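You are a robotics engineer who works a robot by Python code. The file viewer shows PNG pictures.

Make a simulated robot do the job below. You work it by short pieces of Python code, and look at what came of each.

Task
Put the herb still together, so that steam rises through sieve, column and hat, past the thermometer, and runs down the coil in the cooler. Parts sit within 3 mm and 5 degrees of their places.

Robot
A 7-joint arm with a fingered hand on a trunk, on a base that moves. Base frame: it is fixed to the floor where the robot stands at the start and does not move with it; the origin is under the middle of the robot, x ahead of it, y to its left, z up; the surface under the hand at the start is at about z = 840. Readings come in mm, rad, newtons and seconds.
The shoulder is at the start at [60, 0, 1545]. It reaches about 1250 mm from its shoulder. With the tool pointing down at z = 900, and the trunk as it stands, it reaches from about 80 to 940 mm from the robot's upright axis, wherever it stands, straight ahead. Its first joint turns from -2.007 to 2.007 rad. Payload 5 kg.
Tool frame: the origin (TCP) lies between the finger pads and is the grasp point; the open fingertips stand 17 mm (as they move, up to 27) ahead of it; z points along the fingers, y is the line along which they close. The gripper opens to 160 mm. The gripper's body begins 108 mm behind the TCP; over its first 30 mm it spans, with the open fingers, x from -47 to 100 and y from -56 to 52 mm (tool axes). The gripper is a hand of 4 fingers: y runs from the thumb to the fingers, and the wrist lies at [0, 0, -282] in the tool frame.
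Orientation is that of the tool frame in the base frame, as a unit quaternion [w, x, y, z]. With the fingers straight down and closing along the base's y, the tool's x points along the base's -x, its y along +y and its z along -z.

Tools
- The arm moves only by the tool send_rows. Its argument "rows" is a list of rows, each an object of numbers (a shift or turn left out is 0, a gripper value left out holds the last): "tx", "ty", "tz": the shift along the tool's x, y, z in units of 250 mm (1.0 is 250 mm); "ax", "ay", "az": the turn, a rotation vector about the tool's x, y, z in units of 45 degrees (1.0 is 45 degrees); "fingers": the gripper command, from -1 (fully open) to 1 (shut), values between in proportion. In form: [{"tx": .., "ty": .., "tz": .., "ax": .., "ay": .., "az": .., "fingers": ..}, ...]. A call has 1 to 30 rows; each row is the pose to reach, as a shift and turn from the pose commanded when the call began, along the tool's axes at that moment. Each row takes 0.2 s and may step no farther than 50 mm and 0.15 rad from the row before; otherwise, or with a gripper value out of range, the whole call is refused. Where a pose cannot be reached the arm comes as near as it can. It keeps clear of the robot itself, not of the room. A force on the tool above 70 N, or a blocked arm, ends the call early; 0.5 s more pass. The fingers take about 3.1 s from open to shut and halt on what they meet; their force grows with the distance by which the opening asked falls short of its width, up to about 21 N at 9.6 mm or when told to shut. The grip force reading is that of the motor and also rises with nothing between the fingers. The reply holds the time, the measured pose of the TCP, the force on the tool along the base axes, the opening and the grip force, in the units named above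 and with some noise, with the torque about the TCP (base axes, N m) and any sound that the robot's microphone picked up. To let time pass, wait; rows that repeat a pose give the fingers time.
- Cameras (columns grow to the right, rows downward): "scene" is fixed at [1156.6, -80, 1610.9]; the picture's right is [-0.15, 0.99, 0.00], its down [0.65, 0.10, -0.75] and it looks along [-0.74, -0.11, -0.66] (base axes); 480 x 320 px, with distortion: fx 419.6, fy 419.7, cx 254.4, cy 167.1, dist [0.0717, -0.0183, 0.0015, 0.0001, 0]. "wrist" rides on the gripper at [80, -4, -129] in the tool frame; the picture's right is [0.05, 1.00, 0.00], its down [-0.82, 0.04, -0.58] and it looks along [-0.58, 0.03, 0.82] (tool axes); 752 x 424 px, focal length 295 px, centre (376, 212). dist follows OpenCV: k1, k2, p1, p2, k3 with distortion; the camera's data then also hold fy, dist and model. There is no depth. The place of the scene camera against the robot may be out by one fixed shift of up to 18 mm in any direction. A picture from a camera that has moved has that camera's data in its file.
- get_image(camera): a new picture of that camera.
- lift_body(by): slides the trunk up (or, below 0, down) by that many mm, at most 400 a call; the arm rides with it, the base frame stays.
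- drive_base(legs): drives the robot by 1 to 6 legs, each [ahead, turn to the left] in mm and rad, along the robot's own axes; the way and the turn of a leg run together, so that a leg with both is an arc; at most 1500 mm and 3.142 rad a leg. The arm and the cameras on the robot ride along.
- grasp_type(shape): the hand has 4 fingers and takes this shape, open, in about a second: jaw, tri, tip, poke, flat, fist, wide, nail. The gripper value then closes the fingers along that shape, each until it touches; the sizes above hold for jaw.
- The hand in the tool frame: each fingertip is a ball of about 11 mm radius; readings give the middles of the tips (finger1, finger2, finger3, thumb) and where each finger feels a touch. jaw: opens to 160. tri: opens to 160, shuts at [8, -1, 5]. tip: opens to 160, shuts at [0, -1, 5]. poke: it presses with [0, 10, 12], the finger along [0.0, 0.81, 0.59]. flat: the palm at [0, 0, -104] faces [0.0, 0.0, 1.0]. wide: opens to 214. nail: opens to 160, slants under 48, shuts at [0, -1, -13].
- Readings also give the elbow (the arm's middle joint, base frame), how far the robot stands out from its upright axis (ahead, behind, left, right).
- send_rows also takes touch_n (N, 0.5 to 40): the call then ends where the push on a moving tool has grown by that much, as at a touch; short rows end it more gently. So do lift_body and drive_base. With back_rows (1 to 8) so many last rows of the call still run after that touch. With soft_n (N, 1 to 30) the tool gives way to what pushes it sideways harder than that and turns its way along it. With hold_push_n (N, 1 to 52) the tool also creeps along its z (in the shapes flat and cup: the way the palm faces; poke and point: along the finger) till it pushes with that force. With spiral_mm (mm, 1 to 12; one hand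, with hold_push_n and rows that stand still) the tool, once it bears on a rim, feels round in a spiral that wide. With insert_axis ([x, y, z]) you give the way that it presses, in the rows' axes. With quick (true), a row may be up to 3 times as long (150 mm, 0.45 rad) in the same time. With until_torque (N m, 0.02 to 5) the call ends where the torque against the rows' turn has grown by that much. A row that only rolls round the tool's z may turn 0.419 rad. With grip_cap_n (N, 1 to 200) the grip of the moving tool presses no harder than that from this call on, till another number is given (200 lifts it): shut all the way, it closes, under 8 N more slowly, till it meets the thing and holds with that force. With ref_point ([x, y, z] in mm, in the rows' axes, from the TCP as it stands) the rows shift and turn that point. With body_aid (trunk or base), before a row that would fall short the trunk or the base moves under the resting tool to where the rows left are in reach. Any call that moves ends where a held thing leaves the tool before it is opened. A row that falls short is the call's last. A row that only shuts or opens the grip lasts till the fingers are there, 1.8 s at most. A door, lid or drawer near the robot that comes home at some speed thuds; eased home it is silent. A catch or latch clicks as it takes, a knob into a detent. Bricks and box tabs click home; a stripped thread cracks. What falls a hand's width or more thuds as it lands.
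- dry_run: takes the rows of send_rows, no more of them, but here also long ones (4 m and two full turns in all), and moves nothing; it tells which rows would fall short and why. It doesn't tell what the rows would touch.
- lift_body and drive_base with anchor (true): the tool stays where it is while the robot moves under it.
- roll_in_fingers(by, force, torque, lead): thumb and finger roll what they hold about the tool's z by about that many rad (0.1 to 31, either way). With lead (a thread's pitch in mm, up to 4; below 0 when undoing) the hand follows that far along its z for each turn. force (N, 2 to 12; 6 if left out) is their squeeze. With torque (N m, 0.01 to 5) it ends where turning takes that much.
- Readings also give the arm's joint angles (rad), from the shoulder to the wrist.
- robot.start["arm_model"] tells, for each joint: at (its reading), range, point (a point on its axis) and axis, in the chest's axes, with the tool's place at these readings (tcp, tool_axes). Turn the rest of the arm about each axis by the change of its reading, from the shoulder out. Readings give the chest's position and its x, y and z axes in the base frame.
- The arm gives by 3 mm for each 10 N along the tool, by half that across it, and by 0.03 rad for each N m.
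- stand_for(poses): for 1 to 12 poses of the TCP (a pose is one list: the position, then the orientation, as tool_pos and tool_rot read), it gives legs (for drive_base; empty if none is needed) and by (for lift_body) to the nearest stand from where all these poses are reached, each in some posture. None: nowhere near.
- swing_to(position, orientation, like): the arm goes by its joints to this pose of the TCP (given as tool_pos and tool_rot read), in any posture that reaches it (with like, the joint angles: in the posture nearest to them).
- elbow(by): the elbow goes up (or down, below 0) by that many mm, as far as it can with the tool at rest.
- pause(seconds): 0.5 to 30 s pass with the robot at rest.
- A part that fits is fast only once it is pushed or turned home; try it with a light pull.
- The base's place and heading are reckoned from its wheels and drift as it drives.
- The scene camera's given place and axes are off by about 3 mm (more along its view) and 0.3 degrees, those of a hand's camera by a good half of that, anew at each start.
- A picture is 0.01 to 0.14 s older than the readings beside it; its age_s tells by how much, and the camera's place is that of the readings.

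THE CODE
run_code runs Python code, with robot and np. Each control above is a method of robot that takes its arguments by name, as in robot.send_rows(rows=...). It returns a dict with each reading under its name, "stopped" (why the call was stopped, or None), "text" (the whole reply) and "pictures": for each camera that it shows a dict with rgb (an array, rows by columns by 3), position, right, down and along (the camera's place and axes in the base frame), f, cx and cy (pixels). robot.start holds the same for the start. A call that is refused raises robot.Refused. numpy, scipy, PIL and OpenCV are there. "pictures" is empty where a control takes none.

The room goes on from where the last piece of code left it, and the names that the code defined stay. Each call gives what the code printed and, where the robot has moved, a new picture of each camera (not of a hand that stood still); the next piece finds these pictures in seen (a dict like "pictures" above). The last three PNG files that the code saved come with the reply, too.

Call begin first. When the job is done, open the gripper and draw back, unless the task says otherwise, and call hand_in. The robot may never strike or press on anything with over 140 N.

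Request:
begin()

```text
The code runs in /workdir/runs/start0.
time_s: 0.0
tool_pos: [399.7, -626.5, 1163.0]
tool_rot: [0.0, 0.0, 1.0, 0.0]
ft_force: [0.8, -0.3, 0.5]
torque: [0.0, -0.01, 0.03]
finger_gap: 160.1
finger_force: 0.0
shape: jaw
fingertips: [[29.9, 90.0, 6.6], [0.2, 90.8, 7.4], [-29.7, 89.6, 6.4], [0.2, -92.7, 4.2]]
joint angles: [1.407, 0.997, 0.476, 1.639, -0.665, 0.674, -2.155]
elbow: [150.2, -432.1, 1780.9]
trunk travel left (down, up): [-900.0, 90.0]
robot x, y, heading: [-0.5, 1.4, -0.003]
stands out: [468.0, 310.0, 350.0, 734.0]
chest position: [-0.3, 0.0, 1545.2]
chest axes: [[1.0, 0.0, 0.0], [0.0, 1.0, 0.0002], [0.0, -0.0002, 1.0]]
at 0 s; pictures: scene, wrist
```

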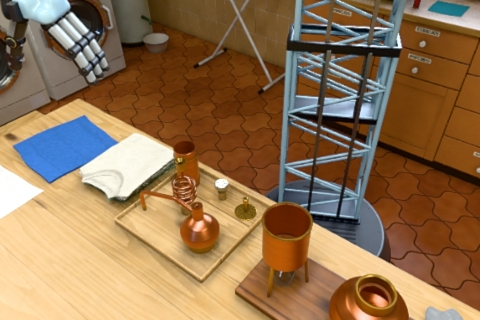

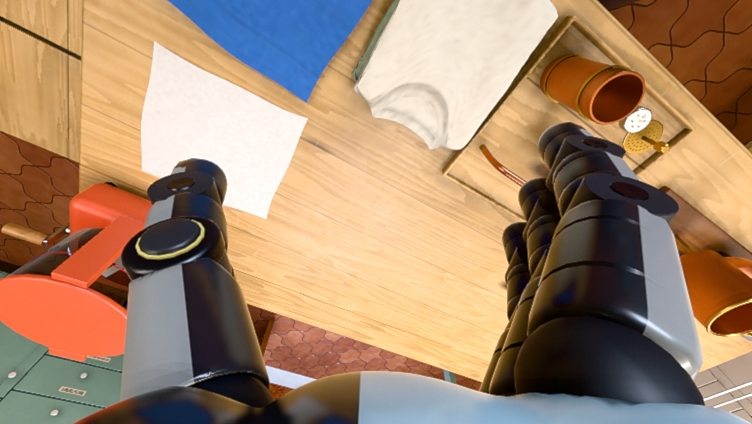

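```python
import numpy as np, cv2
from PIL import Image
s=robot.start
for k,v in s.items():
    if k!='pictures': print(k,v)
for c,p in s['pictures'].items():
    print(c,{k:v for k,v in p.items() if k!='rgb'})
im=s['pictures']['scene']['rgb']
Image.fromarray(im).resize((1440,960),Image.LANCZOS).save('a.png')
Image.fromarray(im[120:320,100:480]).resize((1520,800),Image.LANCZOS).save('b.png')
```

```text
stopped None
text time_s: 0.0
tool_pos: [399.7, -626.5, 1163.0]
tool_rot: [0.0, 0.0, 1.0, 0.0]
ft_force: [0.8, -0.3, 0.5]
torque: [0.0, -0.01, 0.03]
finger_gap: 160.1
finger_force: 0.0
shape: jaw
fingertips: [[29.9, 90.0, 6.6], [0.2, 90.8, 7.4], [-29.7, 89.6, 6.4], [0.2, -92.7, 4.2]]
joint angles: [1.407, 0.997, 0.476, 1.639, -0.665, 0.674, -2.155]
elbow: [150.2, -432.1, 1780.9]
trunk travel left (down, up): [-900.0, 90.0]
robot x, y, heading: [-0.5, 1.4, -0.003]
stands out: [468.0, 310.0, 350.0, 734.0]
chest position: [-0.3, 0.0, 1545.2]
chest axes: [[1.0, 0.0, 0.0], [0.0, 1.0, 0.0002], [0.0, -0.0002, 1.0]]
time_s 0.0
tool_pos [399.7, -626.5, 1163.0]
tool_rot [0.0, 0.0, 1.0, 0.0]
ft_force [0.8, -0.3, 0.5]
torque [0.0, -0.01, 0.03]
finger_gap 160.1
finger_force 0.0
shape jaw
fingertips [[29.9, 90.0, 6.6], [0.2, 90.8, 7.4], [-29.7, 89.6, 6.4], [0.2, -92.7, 4.2]]
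joint angles [1.407, 0.997, 0.476, 1.639, -0.665, 0.674, -2.155]
elbow [150.2, -432.1, 1780.9]
trunk travel left (down, up) [-900.0, 90.0]
robot x, y, heading [-0.5, 1.4, -0.003]
stands out [468.0, 310.0, 350.0, 734.0]
chest position [-0.3, 0.0, 1545.2]
chest axes [[1.0, 0.0, 0.0], [0.0, 1.0, 0.0002], [0.0, -0.0002, 1.0]]
arm_model {'at': [1.40604, 0.99676, 0.4756, 1.63904, -0.66427, 0.67317, -2.15496], 'range': [[-1.95477, 1.95477], [-0.31416, 2.70526], [-2.56563, 2.56563], [0.03491, 2.56563], [-2.86234, 2.86234], [-2.00713, 2.00713], [-3.00197, 3.00197]], 'point': [[59.9, 0.3, -99.9], [59.9, 0.4, 0.1], [80.6, -123.7, 81.4], [151.6, -430.4, 239.0], [235.8, -518.0, 144.9], [398.8, -625.8, -100.0], [398.8, -625.8, -170.0]], 'axis': [[0.0, -0.0002, -1.0], [0.9865, 0.164, 0.0], [0.1377, -0.8282, 0.5432], [0.8362, 0.3911, 0.3845], [0.5202, -0.3438, -0.7817], [0.5514, 0.8343, 0.0], [0.0002, -0.0001, -1.0]], 'slides': [False, False, False, False, False, False, False], 'tcp': [398.9, -625.8, -381.7], 'tool_axes': [[-1.0, -0.0002, -0.0002], [-0.0002, 1.0, -0.0001], [0.0002, -0.0001, -1.0]]}
scene {'position': array([1156.6,  -80. , 1610.9]), 'right': array([-0.1509,  0.9885,  0.    ]), 'down': array([ 0.6536,  0.0998, -0.7502]), 'along': array([-0.7416, -0.1132, -0.6612]), 'f': 419.6, 'cx': 254.4, 'cy': 167.1, 'fy': 419.7, 'dist': array([ 0.0717, -0.0183,  0.0015,  0.0001,  0.    ]), 'model': 'radial', 'age_s': 0.024}
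wrist {'position': array([ 317.1, -631. , 1290.6]), 'right': array([-5.140e-02,  9.987e-01, -6.000e-04]), 'down': array([0.8153, 0.0423, 0.5775]), 'along': array([ 0.5768,  0.0292, -0.8164]), 'f': 295.0, 'cx': 376.0, 'cy': 212.0, 'age_s': 0.03}
at 0 s; pictures: a.png, b.png
```

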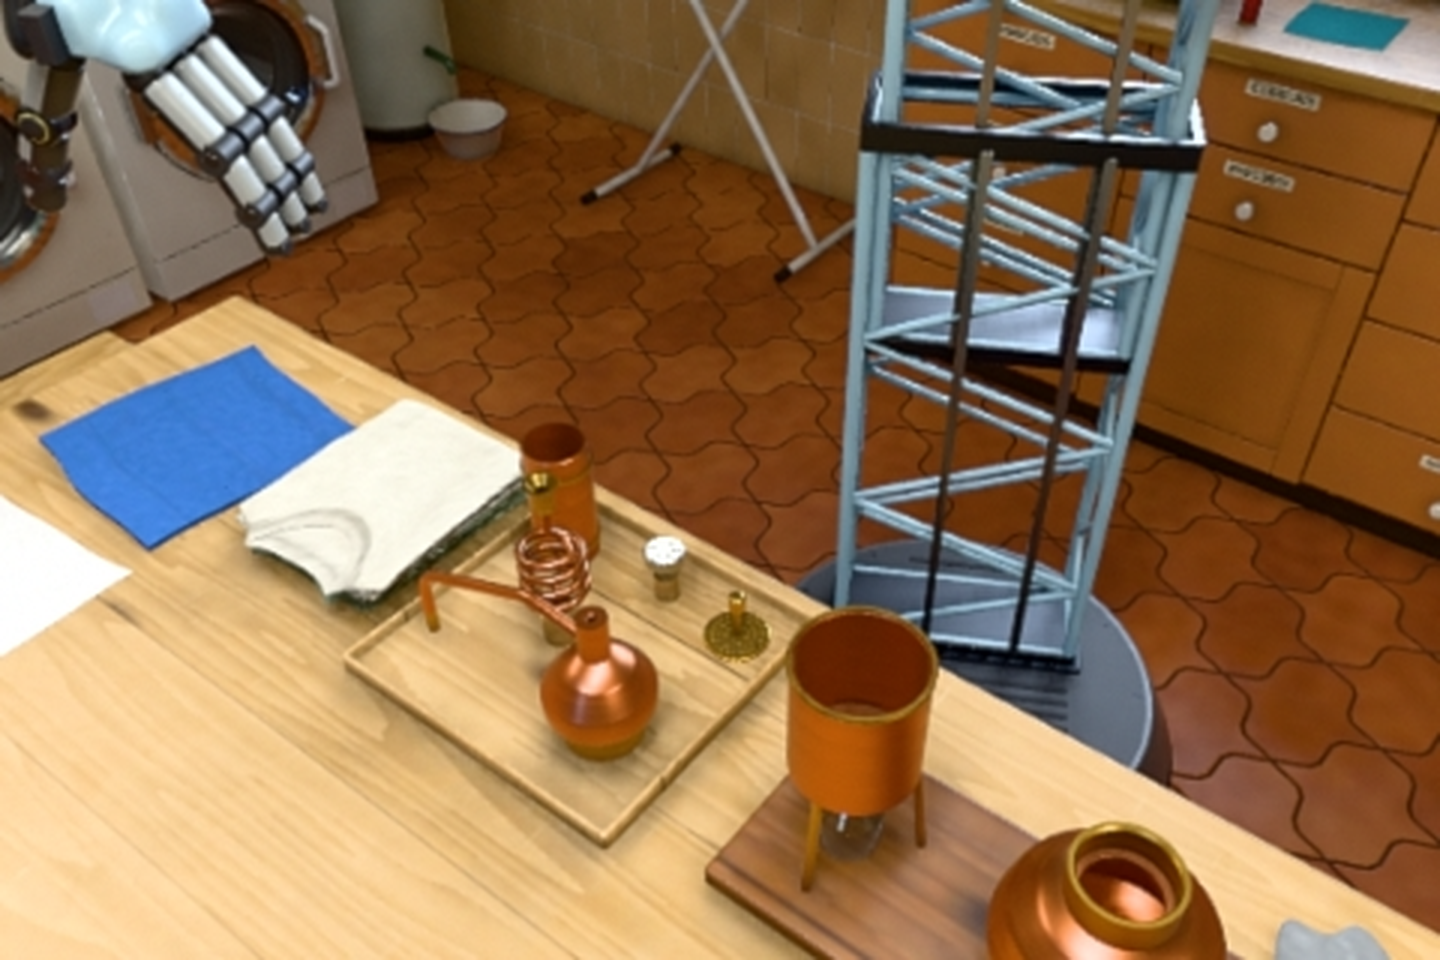

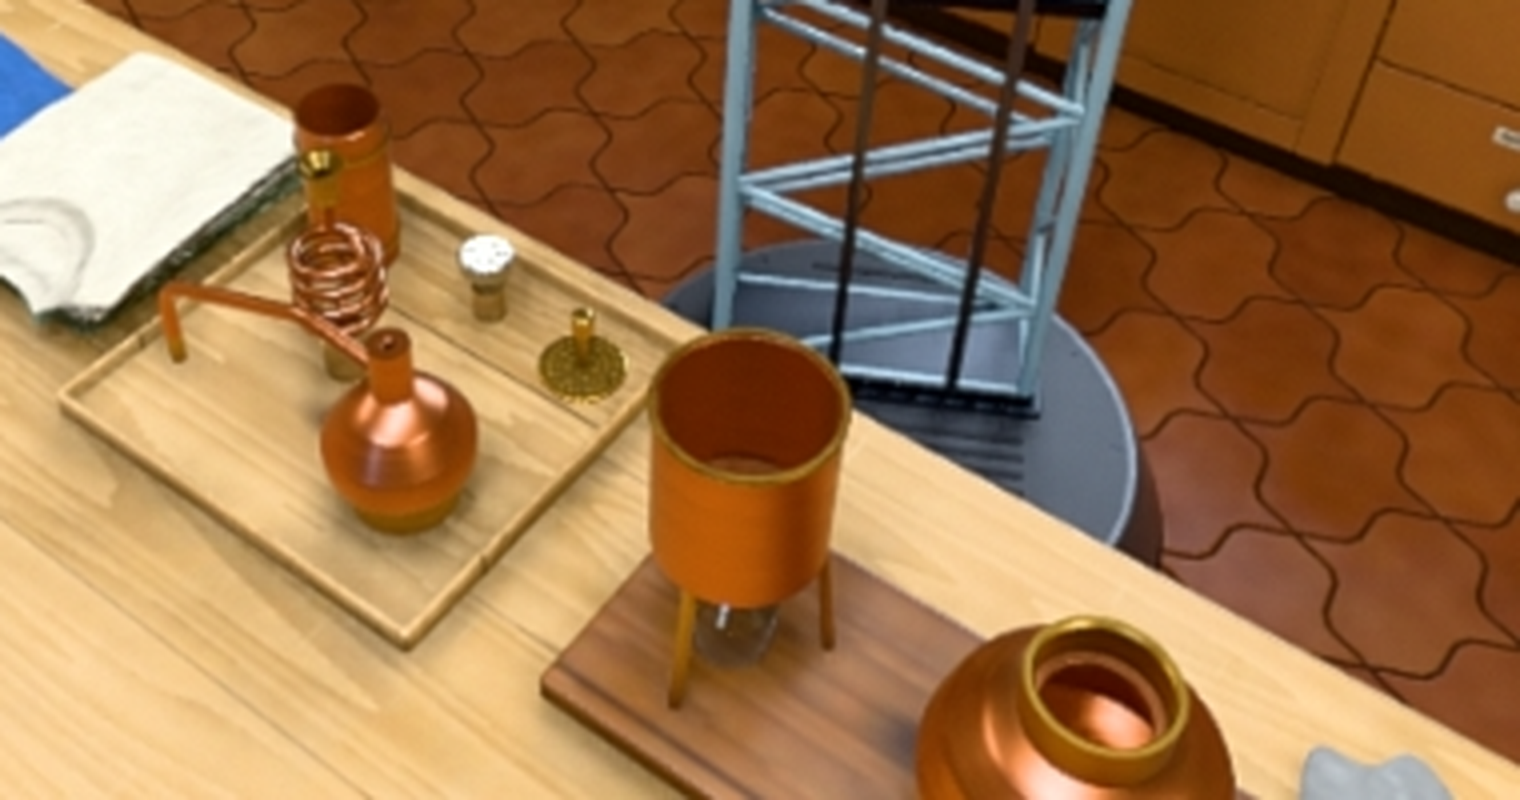

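```python
from scipy.spatial.transform import Rotation as Rot, Slerp
import pickle
np.set_printoptions(precision=2,suppress=True,linewidth=160)
S={'last':robot.start}
def q2R(q): return Rot.from_quat([q[1],q[2],q[3],q[0]]).as_matrix()
def R2q(R):
    x,y,z,w=Rot.from_matrix(R).as_quat(); return [float(w),float(x),float(y),float(z)]
def ray(p,u,v):
    if 'dist' in p and p['dist'] is not None:
        K=np.array([[p['f'],0,p['cx']],[0,p.get('fy',p['f']),p['cy']],[0,0,1]])
        x,y=cv2.undistortPoints(np.array([[[u,v]]],float),K,np.array(p['dist']))[0,0]
    else: x,y=(u-p['cx'])/p['f'],(v-p['cy'])/p['f']
    d=np.array(p['along'])+x*np.array(p['right'])+y*np.array(p['down'])
    return np.array(p['position'],float),d/np.linalg.norm(d)
def atz(p,u,v,z):
    o,d=ray(p,u,v); return o+d*(z-o[2])/d[2]
def proj(p,X):
    X=np.atleast_2d(X)-np.array(p['position'])
    c=np.stack([X@p['right'],X@p['down'],X@p['along']],1)
    x=c[:,0]/c[:,2];y=c[:,1]/c[:,2]
    if 'dist' in p and p['dist'] is not None:
        k1,k2,p1,p2,k3=p['dist'];r2=x*x+y*y;f=1+k1*r2+k2*r2**2+k3*r2**3
        x,y=x*f+2*p1*x*y+p2*(r2+2*x*x),y*f+p1*(r2+2*y*y)+2*p2*x*y
    return np.stack([p['cx']+p['f']*x,p['cy']+p.get('fy',p['f'])*y],1)
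def tri(obs):
    A=np.zeros((3,3));b=np.zeros(3);L=[]
    for p,u,v in obs:
        o,d=ray(p,u,v);M=np.eye(3)-np.outer(d,d);A+=M;b+=M@o;L.append((o,M))
    X=np.linalg.solve(A,b);return X,[round(float(np.linalg.norm(M@(X-o))),2) for o,M in L]
sc=robot.start['pictures']['scene'];w0=robot.start['pictures']['wrist']
for n,(u,v,z) in dict(colbase=(565,545,845),therm=(666,592,845),sieve=(737,635,848),coilbase=(560,635,845),hatbase=(603,735,845),trayA=(347,660,850),trayB=(605,838,850),board=(708,875,860),cooler=(855,840,860),coolertop=(862,663,1030),pottop=(1128,872,1020),e1=(240,297,840),e2=(1440,935,840)).items():
    print(n,atz(sc,u/3-.33,v/3-.33,z))
print(tri([(sc,664/3,551/3),(w0,638,120)]))
print(tri([(sc,553/3,441/3),(w0,617,97)]))
print(tri([(sc,347/3,660/3),(w0,445,174)]))
print(tri([(sc,130/3,573/3),(w0,307,118)]))
```

```text
colbase [ 380.55 -376.67  845.  ]
therm [ 424.2  -276.28  845.  ]
sieve [ 466.49 -207.83  848.  ]
coilbase [ 485.36 -351.79  845.  ]
hatbase [ 579.62 -291.69  845.  ]
trayA [ 540.18 -509.35  850.  ]
trayB [ 670.18 -266.69  850.  ]
board [ 694.21 -188.77  860.  ]
cooler [652.34 -93.73 860.  ]
coolertop [ 642.24  -98.3  1030.  ]
pottop [ 756.27   53.11 1020.  ]
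e1 [  36.41 -844.58  840.  ]
e2 [647.77 289.68 840.  ]
(array([ 427.05, -273.56,  895.43]), [0.43, 0.43])
(array([ 384.74, -372.04,  965.21]), [0.21, 0.21])
(array([ 543.27, -505.48,  853.34]), [0.94, 0.94])
(array([ 466.03, -730.81,  841.4 ]), [2.16, 2.16])
at 0 s; pictures: none, as the robot has not moved
```

```python
PICS={}
def upd(r):
    S['last']=r; return r
def pose():
    r=S['last']; return np.array(r['tool_pos'],float),q2R(r['tool_rot'])
def brief(r=None):
    r=r or S['last']
    R=q2R(r['tool_rot'])
    print('t',r['time_s'],'pos',r['tool_pos'],'z',R[:,2].round(3).tolist(),'y',R[:,1].round(3).tolist(),'F',r['ft_force'],'T',r['torque'],'gap',r['finger_gap'],'gf',r['finger_force'],'stop',r['stopped'])
def mkrows(p0,R0,p1,R1,step=40,astep=0.12,fingers=None,n=None):
    d=R0.T@(np.array(p1,float)-p0); rv=Rot.from_matrix(R0.T@R1).as_rotvec()
    if n is None: n=max(1,int(np.ceil(np.linalg.norm(d)/step)),int(np.ceil(np.linalg.norm(rv)/astep)))
    rows=[]
    for i in range(1,n+1):
        a=d*i/n/250;b=rv*i/n/(np.pi/4)
        r=dict(tx=float(a[0]),ty=float(a[1]),tz=float(a[2]),ax=float(b[0]),ay=float(b[1]),az=float(b[2]))
        if fingers is not None: r['fingers']=fingers
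        rows.append(r)
    return rows
def goto(p1,R1=None,step=40,astep=0.12,fingers=None,quiet=False,**kw):
    for it in range(6):
        p0,R0=pose()
        if R1 is None: R1=R0
        rows=mkrows(p0,R0,p1,R1,step,astep,fingers)
        r=upd(robot.send_rows(rows=rows[:30],**kw))
        if len(rows)<=30 or r['stopped']: break
    if not quiet: brief(r)
    return r
def Rdown(yaw,tilt=0):
    # yaw deg: 0 => tool y along +y ; tilt deg about tool y
    return Rot.from_euler('z',yaw,degrees=True).as_matrix()@np.diag([-1.,1,-1])@Rot.from_euler('y',tilt,degrees=True).as_matrix()
def snap(name,cam='wrist'):
    r=robot.get_image(camera=cam); p=r['pictures'][cam]; 
    if 'tool_pos' in r: p['tool']=(np.array(r['tool_pos']),q2R(r['tool_rot']))
    PICS[name]=p; return p
def save(p,fn,box=None,k=2,grid=False):
    im=p['rgb'] if isinstance(p,dict) else p
    if box is None: box=(0,0,im.shape[1],im.shape[0])
    x0,y0,x1,y1=box
    I=np.array(Image.fromarray(np.ascontiguousarray(im[y0:y1,x0:x1])).resize((int((x1-x0)*k),int((y1-y0)*k)),Image.BICUBIC))
    if grid:
        g=10 if k>=5 else 20
        for x in range((x0//g+1)*g,x1,g):
            X=int((x-x0+.5)*k); cv2.line(I,(X,0),(X,8),(0,255,255),1); cv2.putText(I,str(x),(X-12,20),0,0.4,(0,255,255),1)
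        for y in range((y0//g+1)*g,y1,g):
            Y=int((y-y0+.5)*k); cv2.line(I,(0,Y),(8,Y),(0,255,255),1); cv2.putText(I,str(y),(10,Y+4),0,0.4,(0,255,255),1)
    Image.fromarray(I).save(fn)
r=goto([450,-350,1180],Rdown(0))
print(r['text'])
r=robot.get_image(camera='wrist'); print(r.keys()); print(r['text'])
save(snap('t1'),'a.png')
```

```text
t 2.1 pos [450.1, -350.1, 1178.7] z [-0.002, -0.004, -1.0] y [-0.0, 1.0, -0.004] F [-0.3, -0.6, 0.2] T [-0.01, -0.02, 0.02] gap 160.1 gf 0.0 stop None
time_s: 2.1
tool_pos: [450.1, -350.1, 1178.7]
tool_rot: [-0.001, 0.0, 1.0, -0.002]
ft_force: [-0.3, -0.6, 0.2]
torque: [-0.01, -0.02, 0.02]
finger_gap: 160.1
finger_force: 0.0
shape: jaw
fingertips: [[30.2, 89.5, 5.9], [0.2, 90.3, 5.6], [-29.9, 89.9, 5.6], [0.2, -92.7, 4.2]]
joint angles: [1.009, 0.745, 0.326, 2.159, -0.712, 0.342, -1.653]
elbow: [267.1, -305.9, 1884.7]
joints allow a turn about the tool's z of: [6.283, -1.745]
trunk travel left (down, up): [-900.0, 90.0]
robot x, y, heading: [-0.5, 1.4, -0.003]
stands out: [506.0, 310.0, 350.0, 459.0]
chest position: [-0.3, 0.1, 1545.2]
chest axes: [[1.0, -0.0001, -0.0001], [0.0001, 1.0, 0.0002], [0.0001, -0.0002, 1.0]]
dict_keys(['stopped', 'text', 'taken', 'pictures'])
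taken
at 2 s; pictures: scene, wrist, a.png
```

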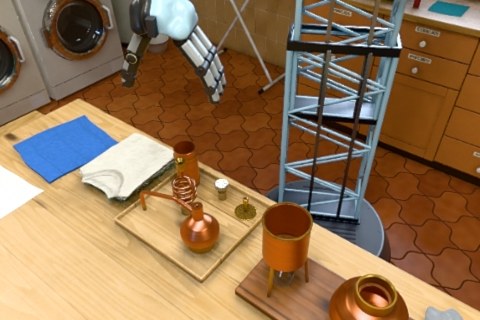

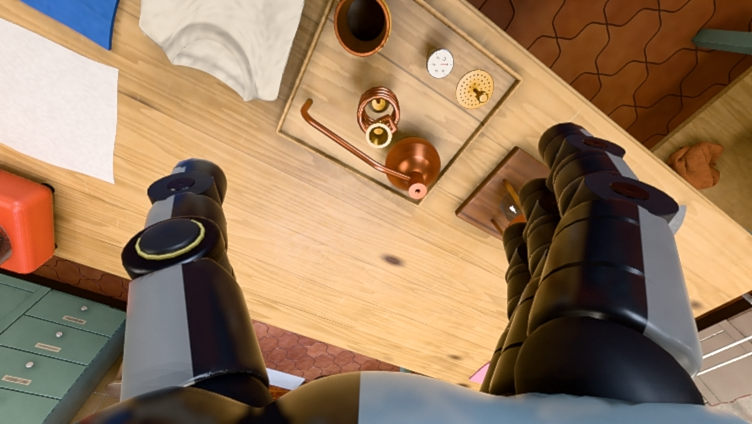

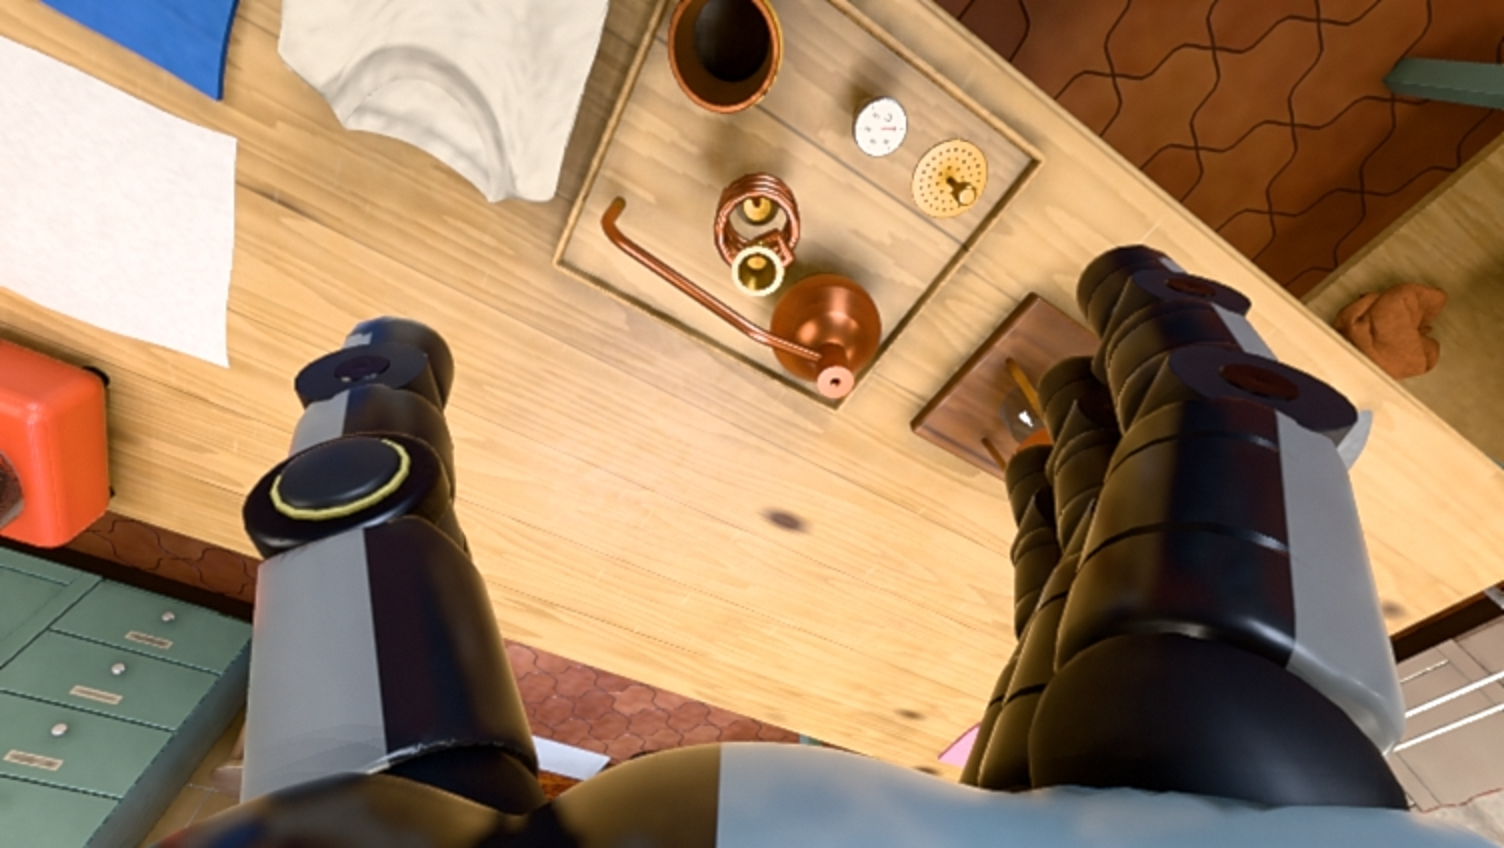

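```python
CAM=np.array([80,-4,-129.])
def camto(c,R,**k): return goto(np.array(c,float)-R@CAM,R,**k)
goto([380,-300,1080],Rdown(0,0)); save(snap('t2'),'a.png')
goto([400,-250,1080],Rdown(-28,-15)); save(snap('t3'),'b.png')
goto([520,-330,1090],Rdown(-28,15)); save(snap('t4'),'c.png')
```

```text
t 3.4 pos [381.0, -300.7, 1080.9] z [0.002, 0.004, -1.0] y [0.002, 1.0, 0.004] F [-0.3, 0.8, 0.3] T [-0.01, 0.0, -0.01] gap 160.1 gf 0.1 stop None
t 4.9 pos [396.5, -248.7, 1079.0] z [0.231, -0.123, -0.965] y [0.468, 0.884, -0.0] F [0.0, -0.1, -0.5] T [-0.02, -0.02, 0.02] gap 160.1 gf 0.1 stop None
t 6.4 pos [523.0, -330.6, 1092.0] z [-0.237, 0.122, -0.964] y [0.466, 0.885, -0.003] F [-0.2, -0.1, -0.1] T [-0.06, 0.01, 0.02] gap 160.1 gf 0.1 stop None
at 6 s; pictures: scene, wrist, a.png, b.png, c.png
```

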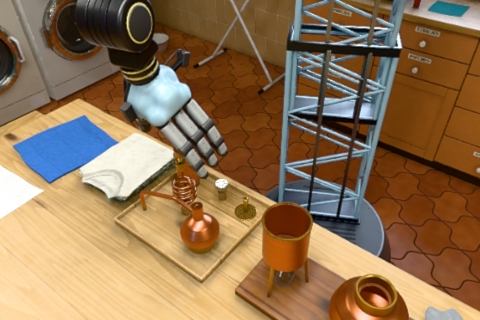

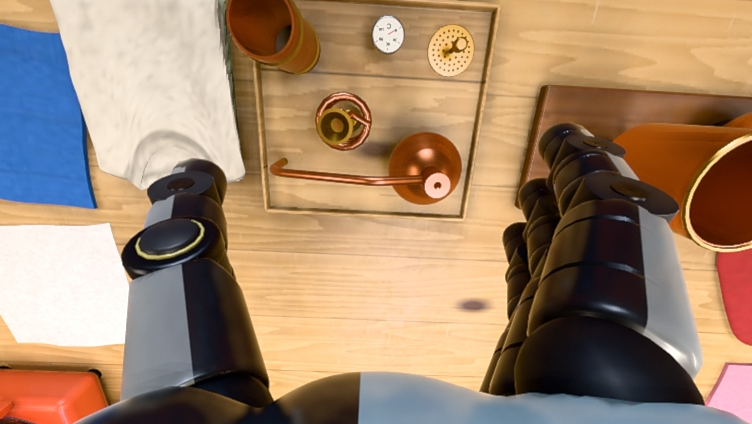

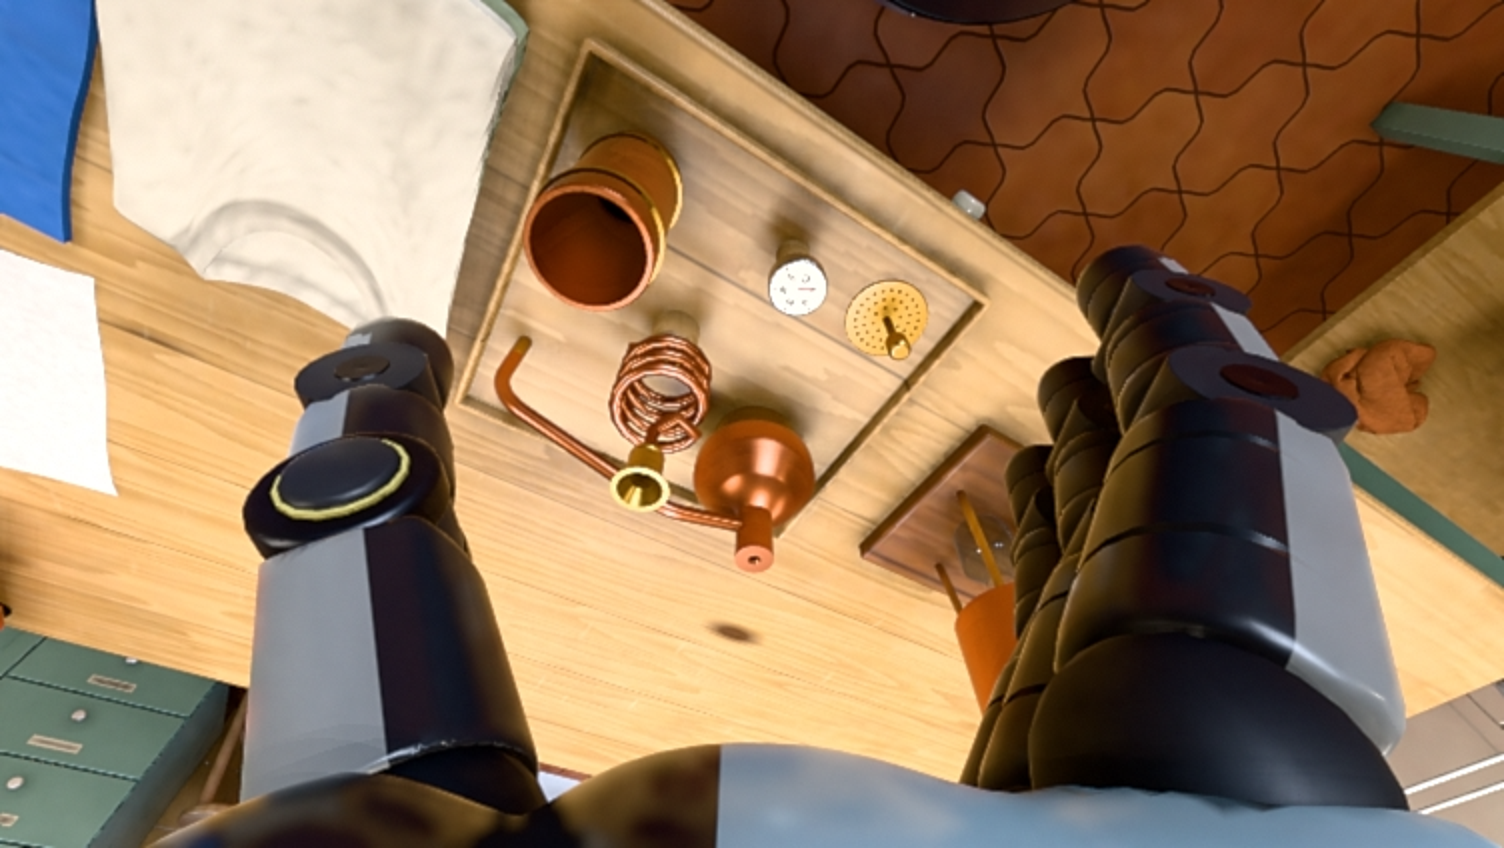

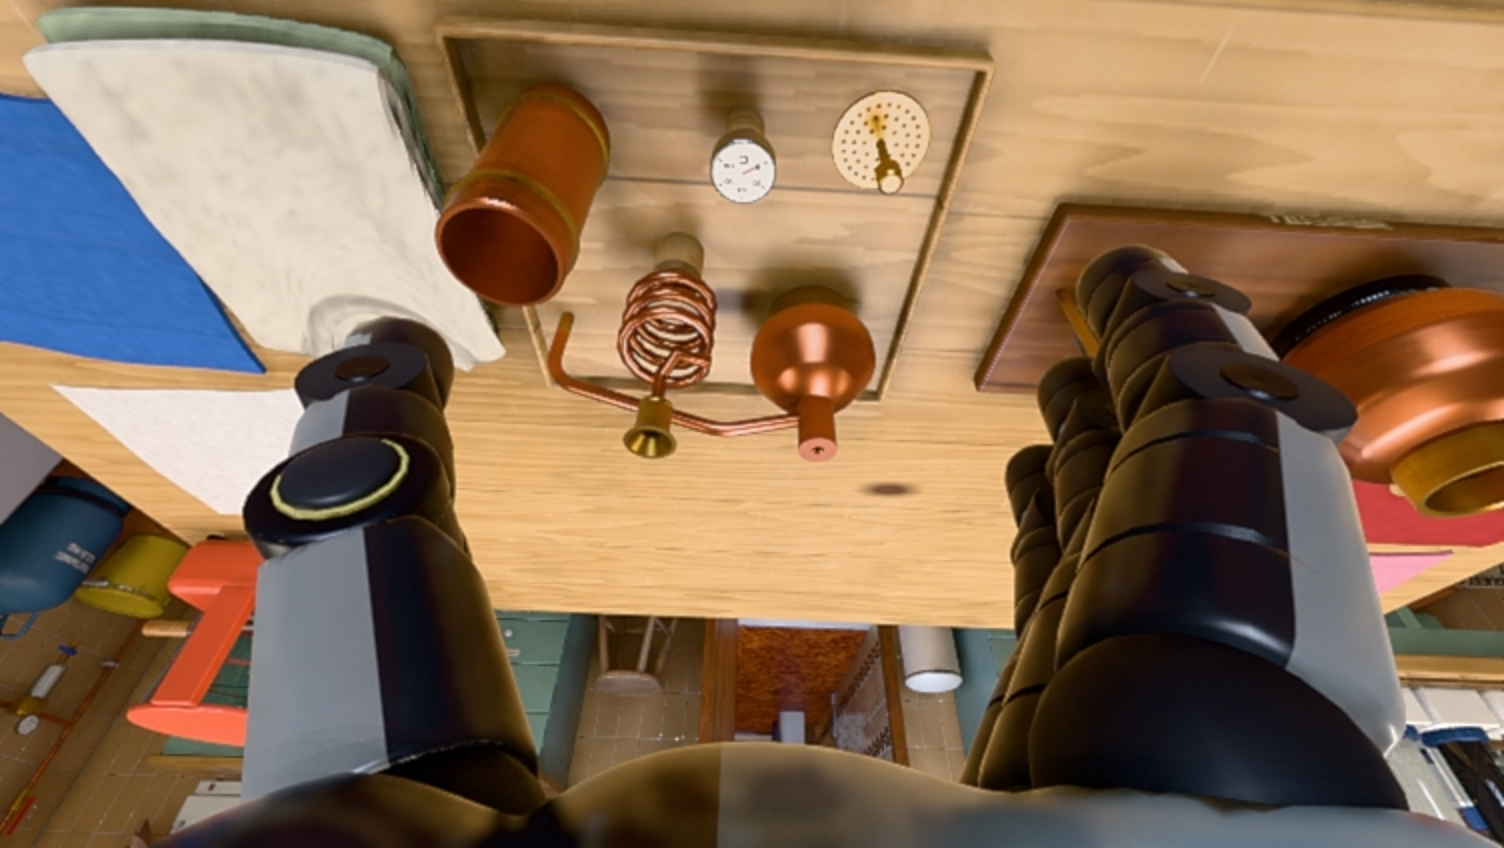

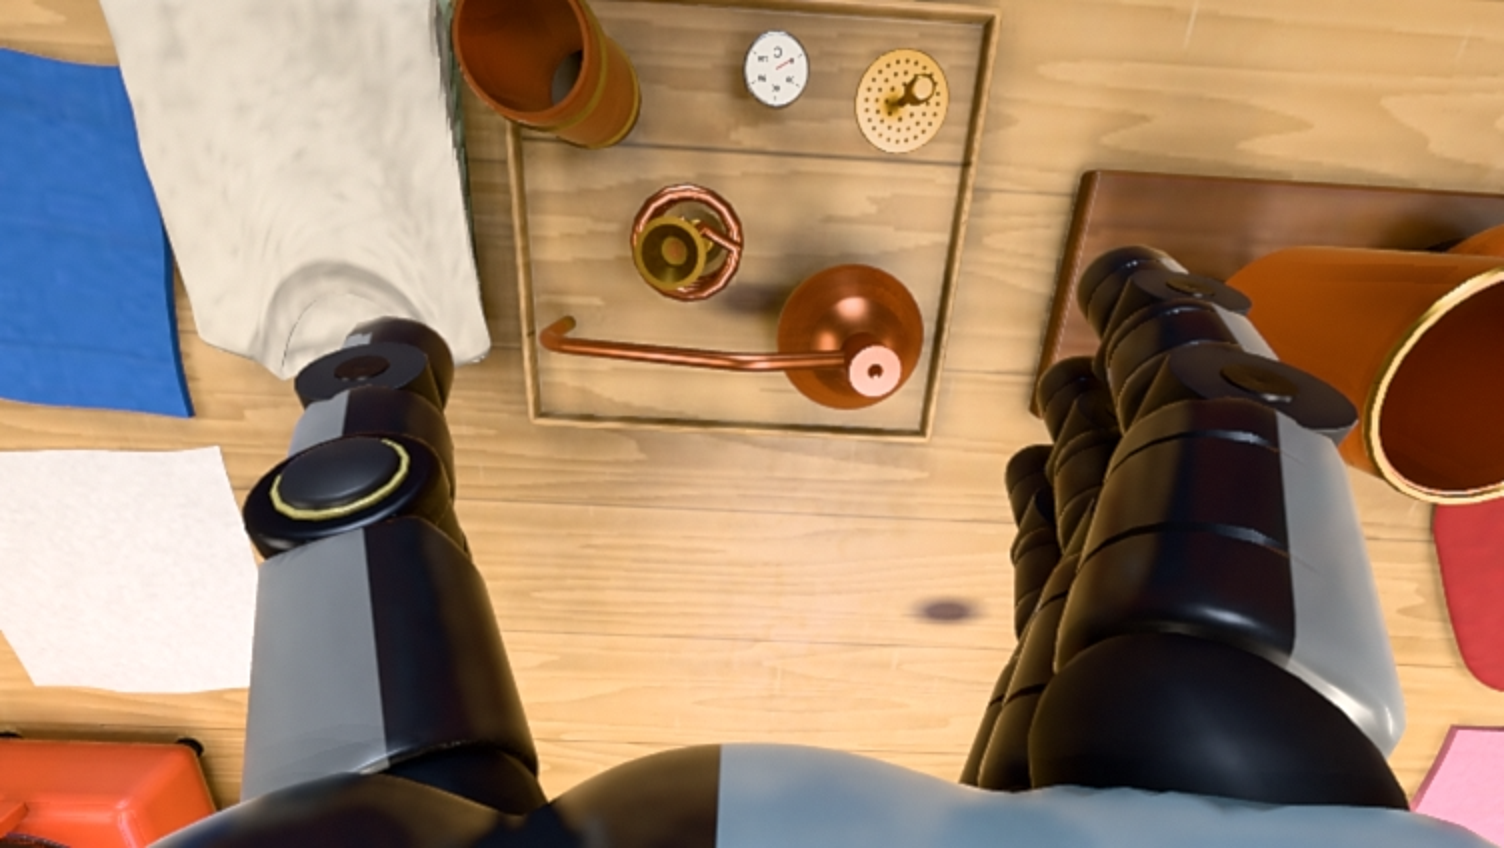

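```python
def T2(*a):
    return tri([(PICS[n],u/2-.25,v/2-.25) for n,u,v in a])
print('hat top',T2(('t1',835,381),('t2',754,558),('t3',818,449),('t4',875,371)))
print('funnel',T2(('t1',757,270),('t2',640,489),('t3',650,441),('t4',670,252)))
print('therm',T2(('t1',881,126),('t2',798,287),('t3',743,172),('t4',776,69)))
print('sieve knob',T2(('t1',966,195),('t2',898,350),('t3',890,181),('t4',923,88)))
print('sieve disc',T2(('t1',949,178),('t2',886,318),('t3',881,140),('t4',902,101)))
print('col top',T2(('t2',589,247),('t3',499,249),('t4',520,52)))
print('spout tip',T2(('t1',618,203),('t2',524,342),('t3',567,317),('t4',570,322)))
goto([560,-200,1150],Rdown(-28,15))
goto([640,-95,1130],Rdown(-28,20)); save(snap('c1'),'a.png')
goto([750,50,1130],Rdown(-28,20)); save(snap('p1'),'b.png')
goto([660,-10,1130],Rdown(-28,0)); save(snap('p2'),'c.png')
```

```text
hat top (array([ 573.16, -288.57,  962.96]), [0.47, 0.95, 0.71, 0.47])
funnel (array([ 483.05, -346.53, 1003.16]), [0.22, 0.36, 0.67, 0.6])
therm (array([ 426.52, -271.15,  893.36]), [0.99, 0.76, 0.98, 0.98])
sieve knob (array([ 466.1 , -204.73,  887.61]), [0.96, 0.73, 0.78, 0.79])
sieve disc (array([ 465.37, -204.14,  843.19]), [0.71, 0.35, 0.46, 0.63])
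col top (array([ 386.82, -371.58,  954.55]), [1.62, 1.4, 0.84])
spout tip (array([ 495.43, -450.6 ,  843.99]), [0.5, 0.74, 1.14, 1.58])
t 7.7 pos [558.2, -198.8, 1150.5] z [-0.22, 0.119, -0.968] y [0.475, 0.88, 0.0] F [-0.2, -0.5, -0.6] T [-0.03, 0.0, 0.0] gap 160.1 gf 0.2 stop None
t 9.0 pos [640.3, -93.2, 1129.9] z [-0.303, 0.167, -0.938] y [0.47, 0.883, 0.005] F [0.8, -0.4, 0.6] T [0.0, 0.01, 0.04] gap 160.1 gf 0.1 stop None
t 10.4 pos [749.8, 50.1, 1128.0] z [-0.305, 0.153, -0.94] y [0.468, 0.884, -0.008] F [0.5, 0.6, 0.1] T [0.01, 0.01, -0.01] gap 160.1 gf 0.1 stop None
t 11.5 pos [659.7, -10.6, 1128.9] z [-0.003, 0.003, -1.0] y [0.47, 0.883, 0.001] F [1.1, -0.2, -1.0] T [0.01, 0.06, 0.03] gap 160.1 gf 0.0 stop None
at 12 s; pictures: scene, wrist, a.png, b.png, c.png
```

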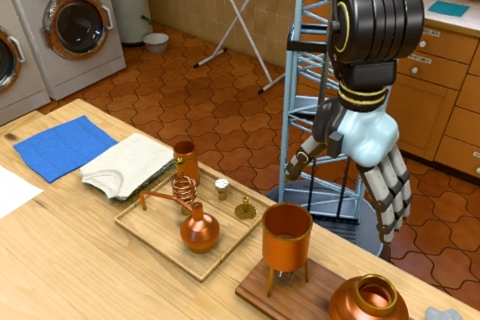

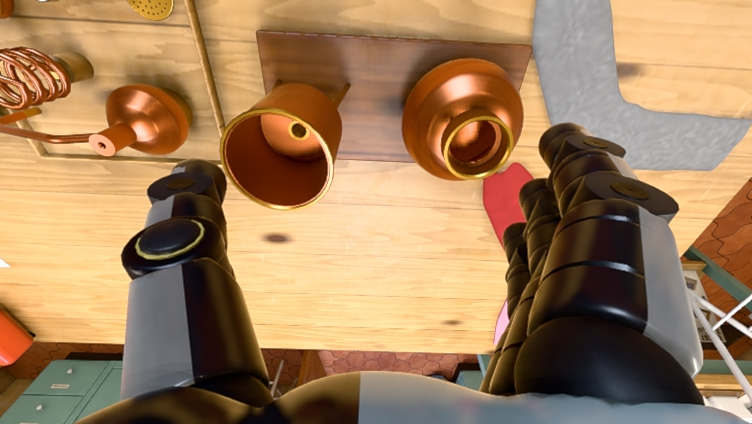

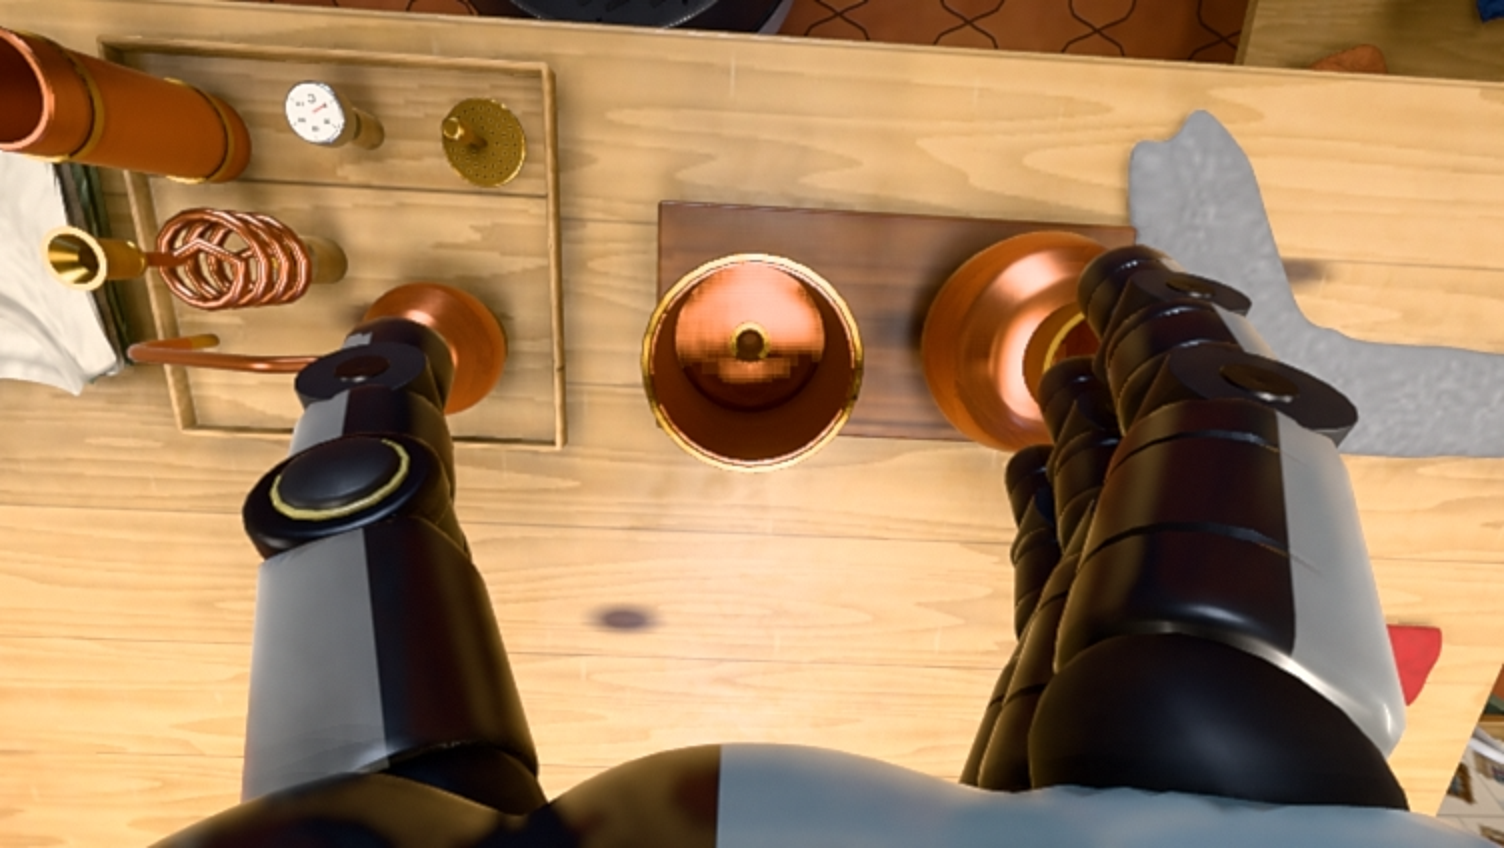

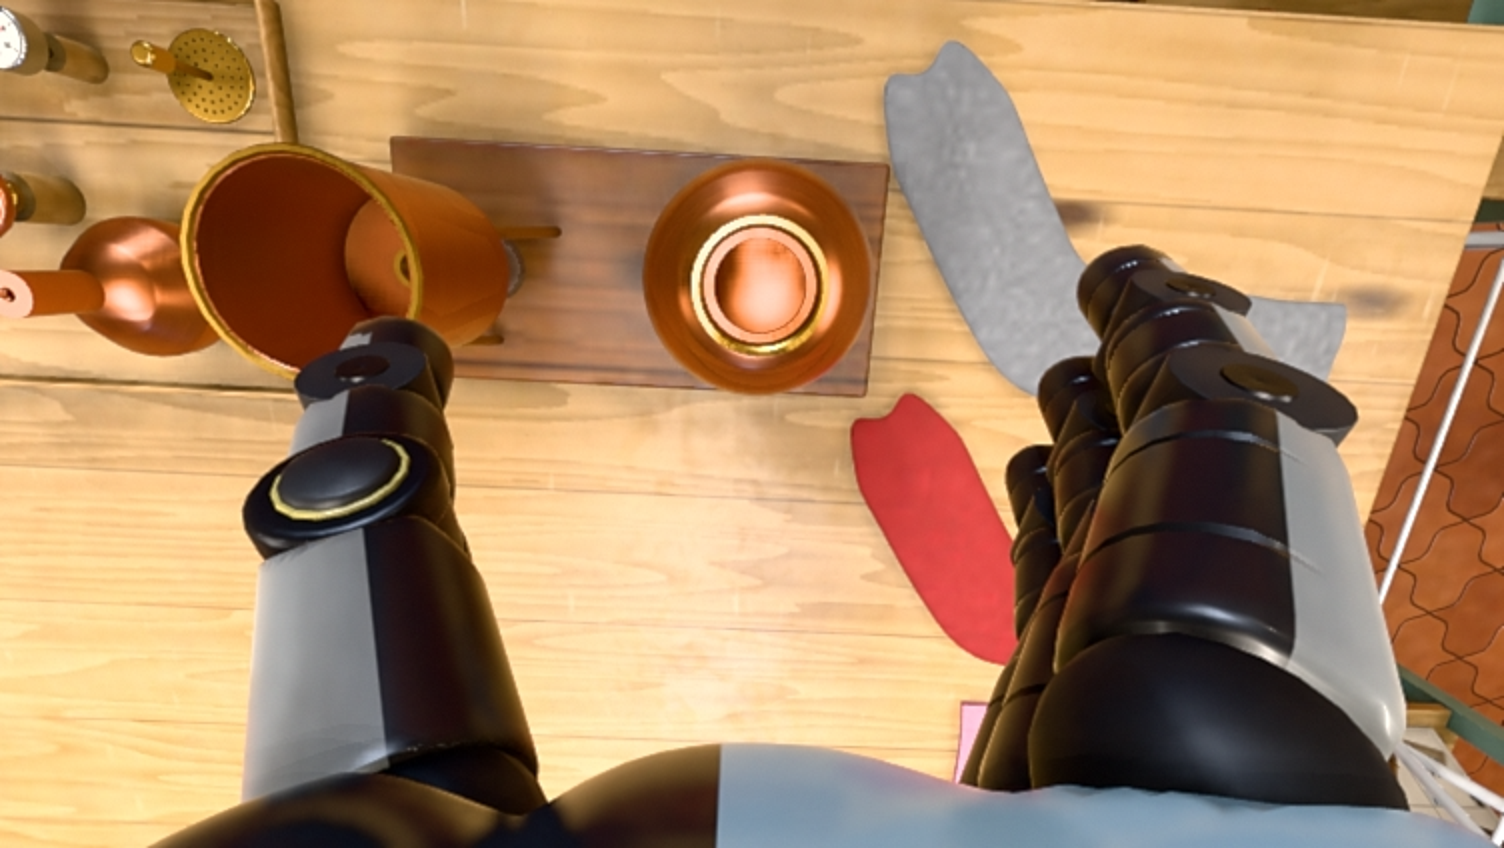

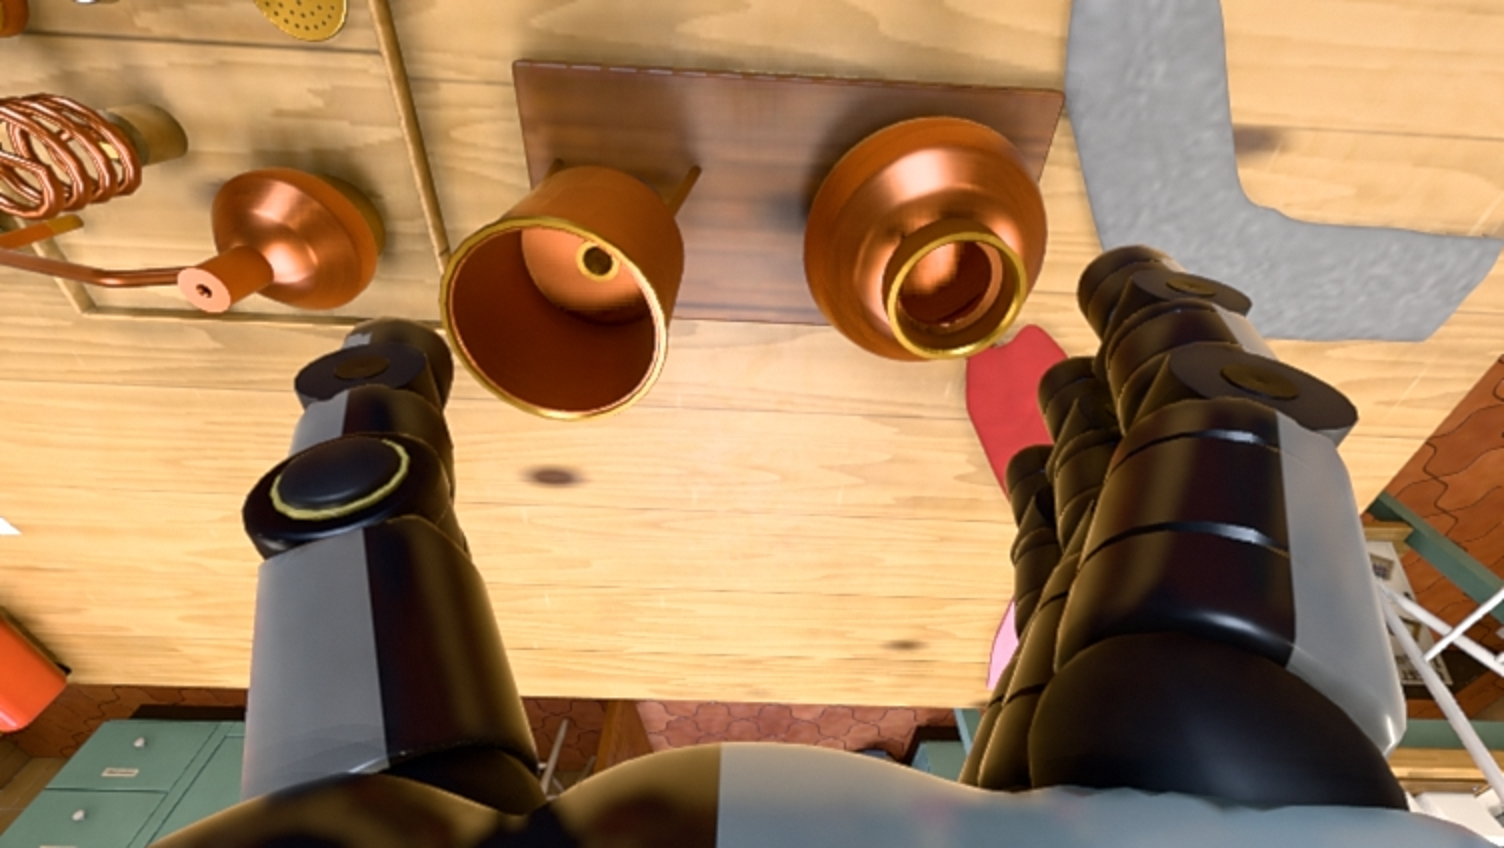

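```python
goto([700,-20,1130],Rdown(40,10)); save(snap('p3'),'a.png')
goto([700,-20,1130],Rdown(-100,10)); print(S['last']['joint angles']); save(snap('p4'),'b.png')
def dry(p1,R1):
    p0,R0=pose(); r=robot.dry_run(rows=mkrows(p0,R0,p1,R1,step=100,astep=0.3)); print(r['text'])
nrm=np.array([0.883,-0.469,0]);lat=np.array([0.469,0.883,0])
dry(400*nrm-100*lat+[0,0,960],Rdown(-28,-45))
dry([700,-20,1130],Rdown(-190,10))
```

```text
t 14.0 pos [700.2, -20.8, 1131.8] z [-0.131, -0.107, -0.986] y [-0.645, 0.765, 0.002] F [0.6, 0.0, -0.3] T [-0.01, -0.02, -0.01] gap 160.1 gf 0.1 stop None
t 18.7 pos [699.8, -20.4, 1130.2] z [0.033, 0.165, -0.986] y [0.984, -0.176, 0.003] F [0.0, 1.1, 0.9] T [0.01, 0.0, -0.01] gap 160.1 gf 0.0 stop None
[0.213, 0.915, 0.138, 1.847, 0.164, 0.379, -0.105]
every row is in reach
fingertips at the last pose, as now bent (base frame): [[334.0, -188.0, 933.0], [353.0, -198.0, 954.0], [372.0, -208.0, 975.0], [266.0, -358.0, 955.0]]
every row is in reach
fingertips at the last pose, as now bent (base frame): [[715.0, -114.0, 1128.0], [686.0, -109.0, 1123.0], [657.0, -103.0, 1118.0], [717.0, 71.0, 1126.0]]
at 19 s; pictures: scene, wrist, a.png, b.png
```

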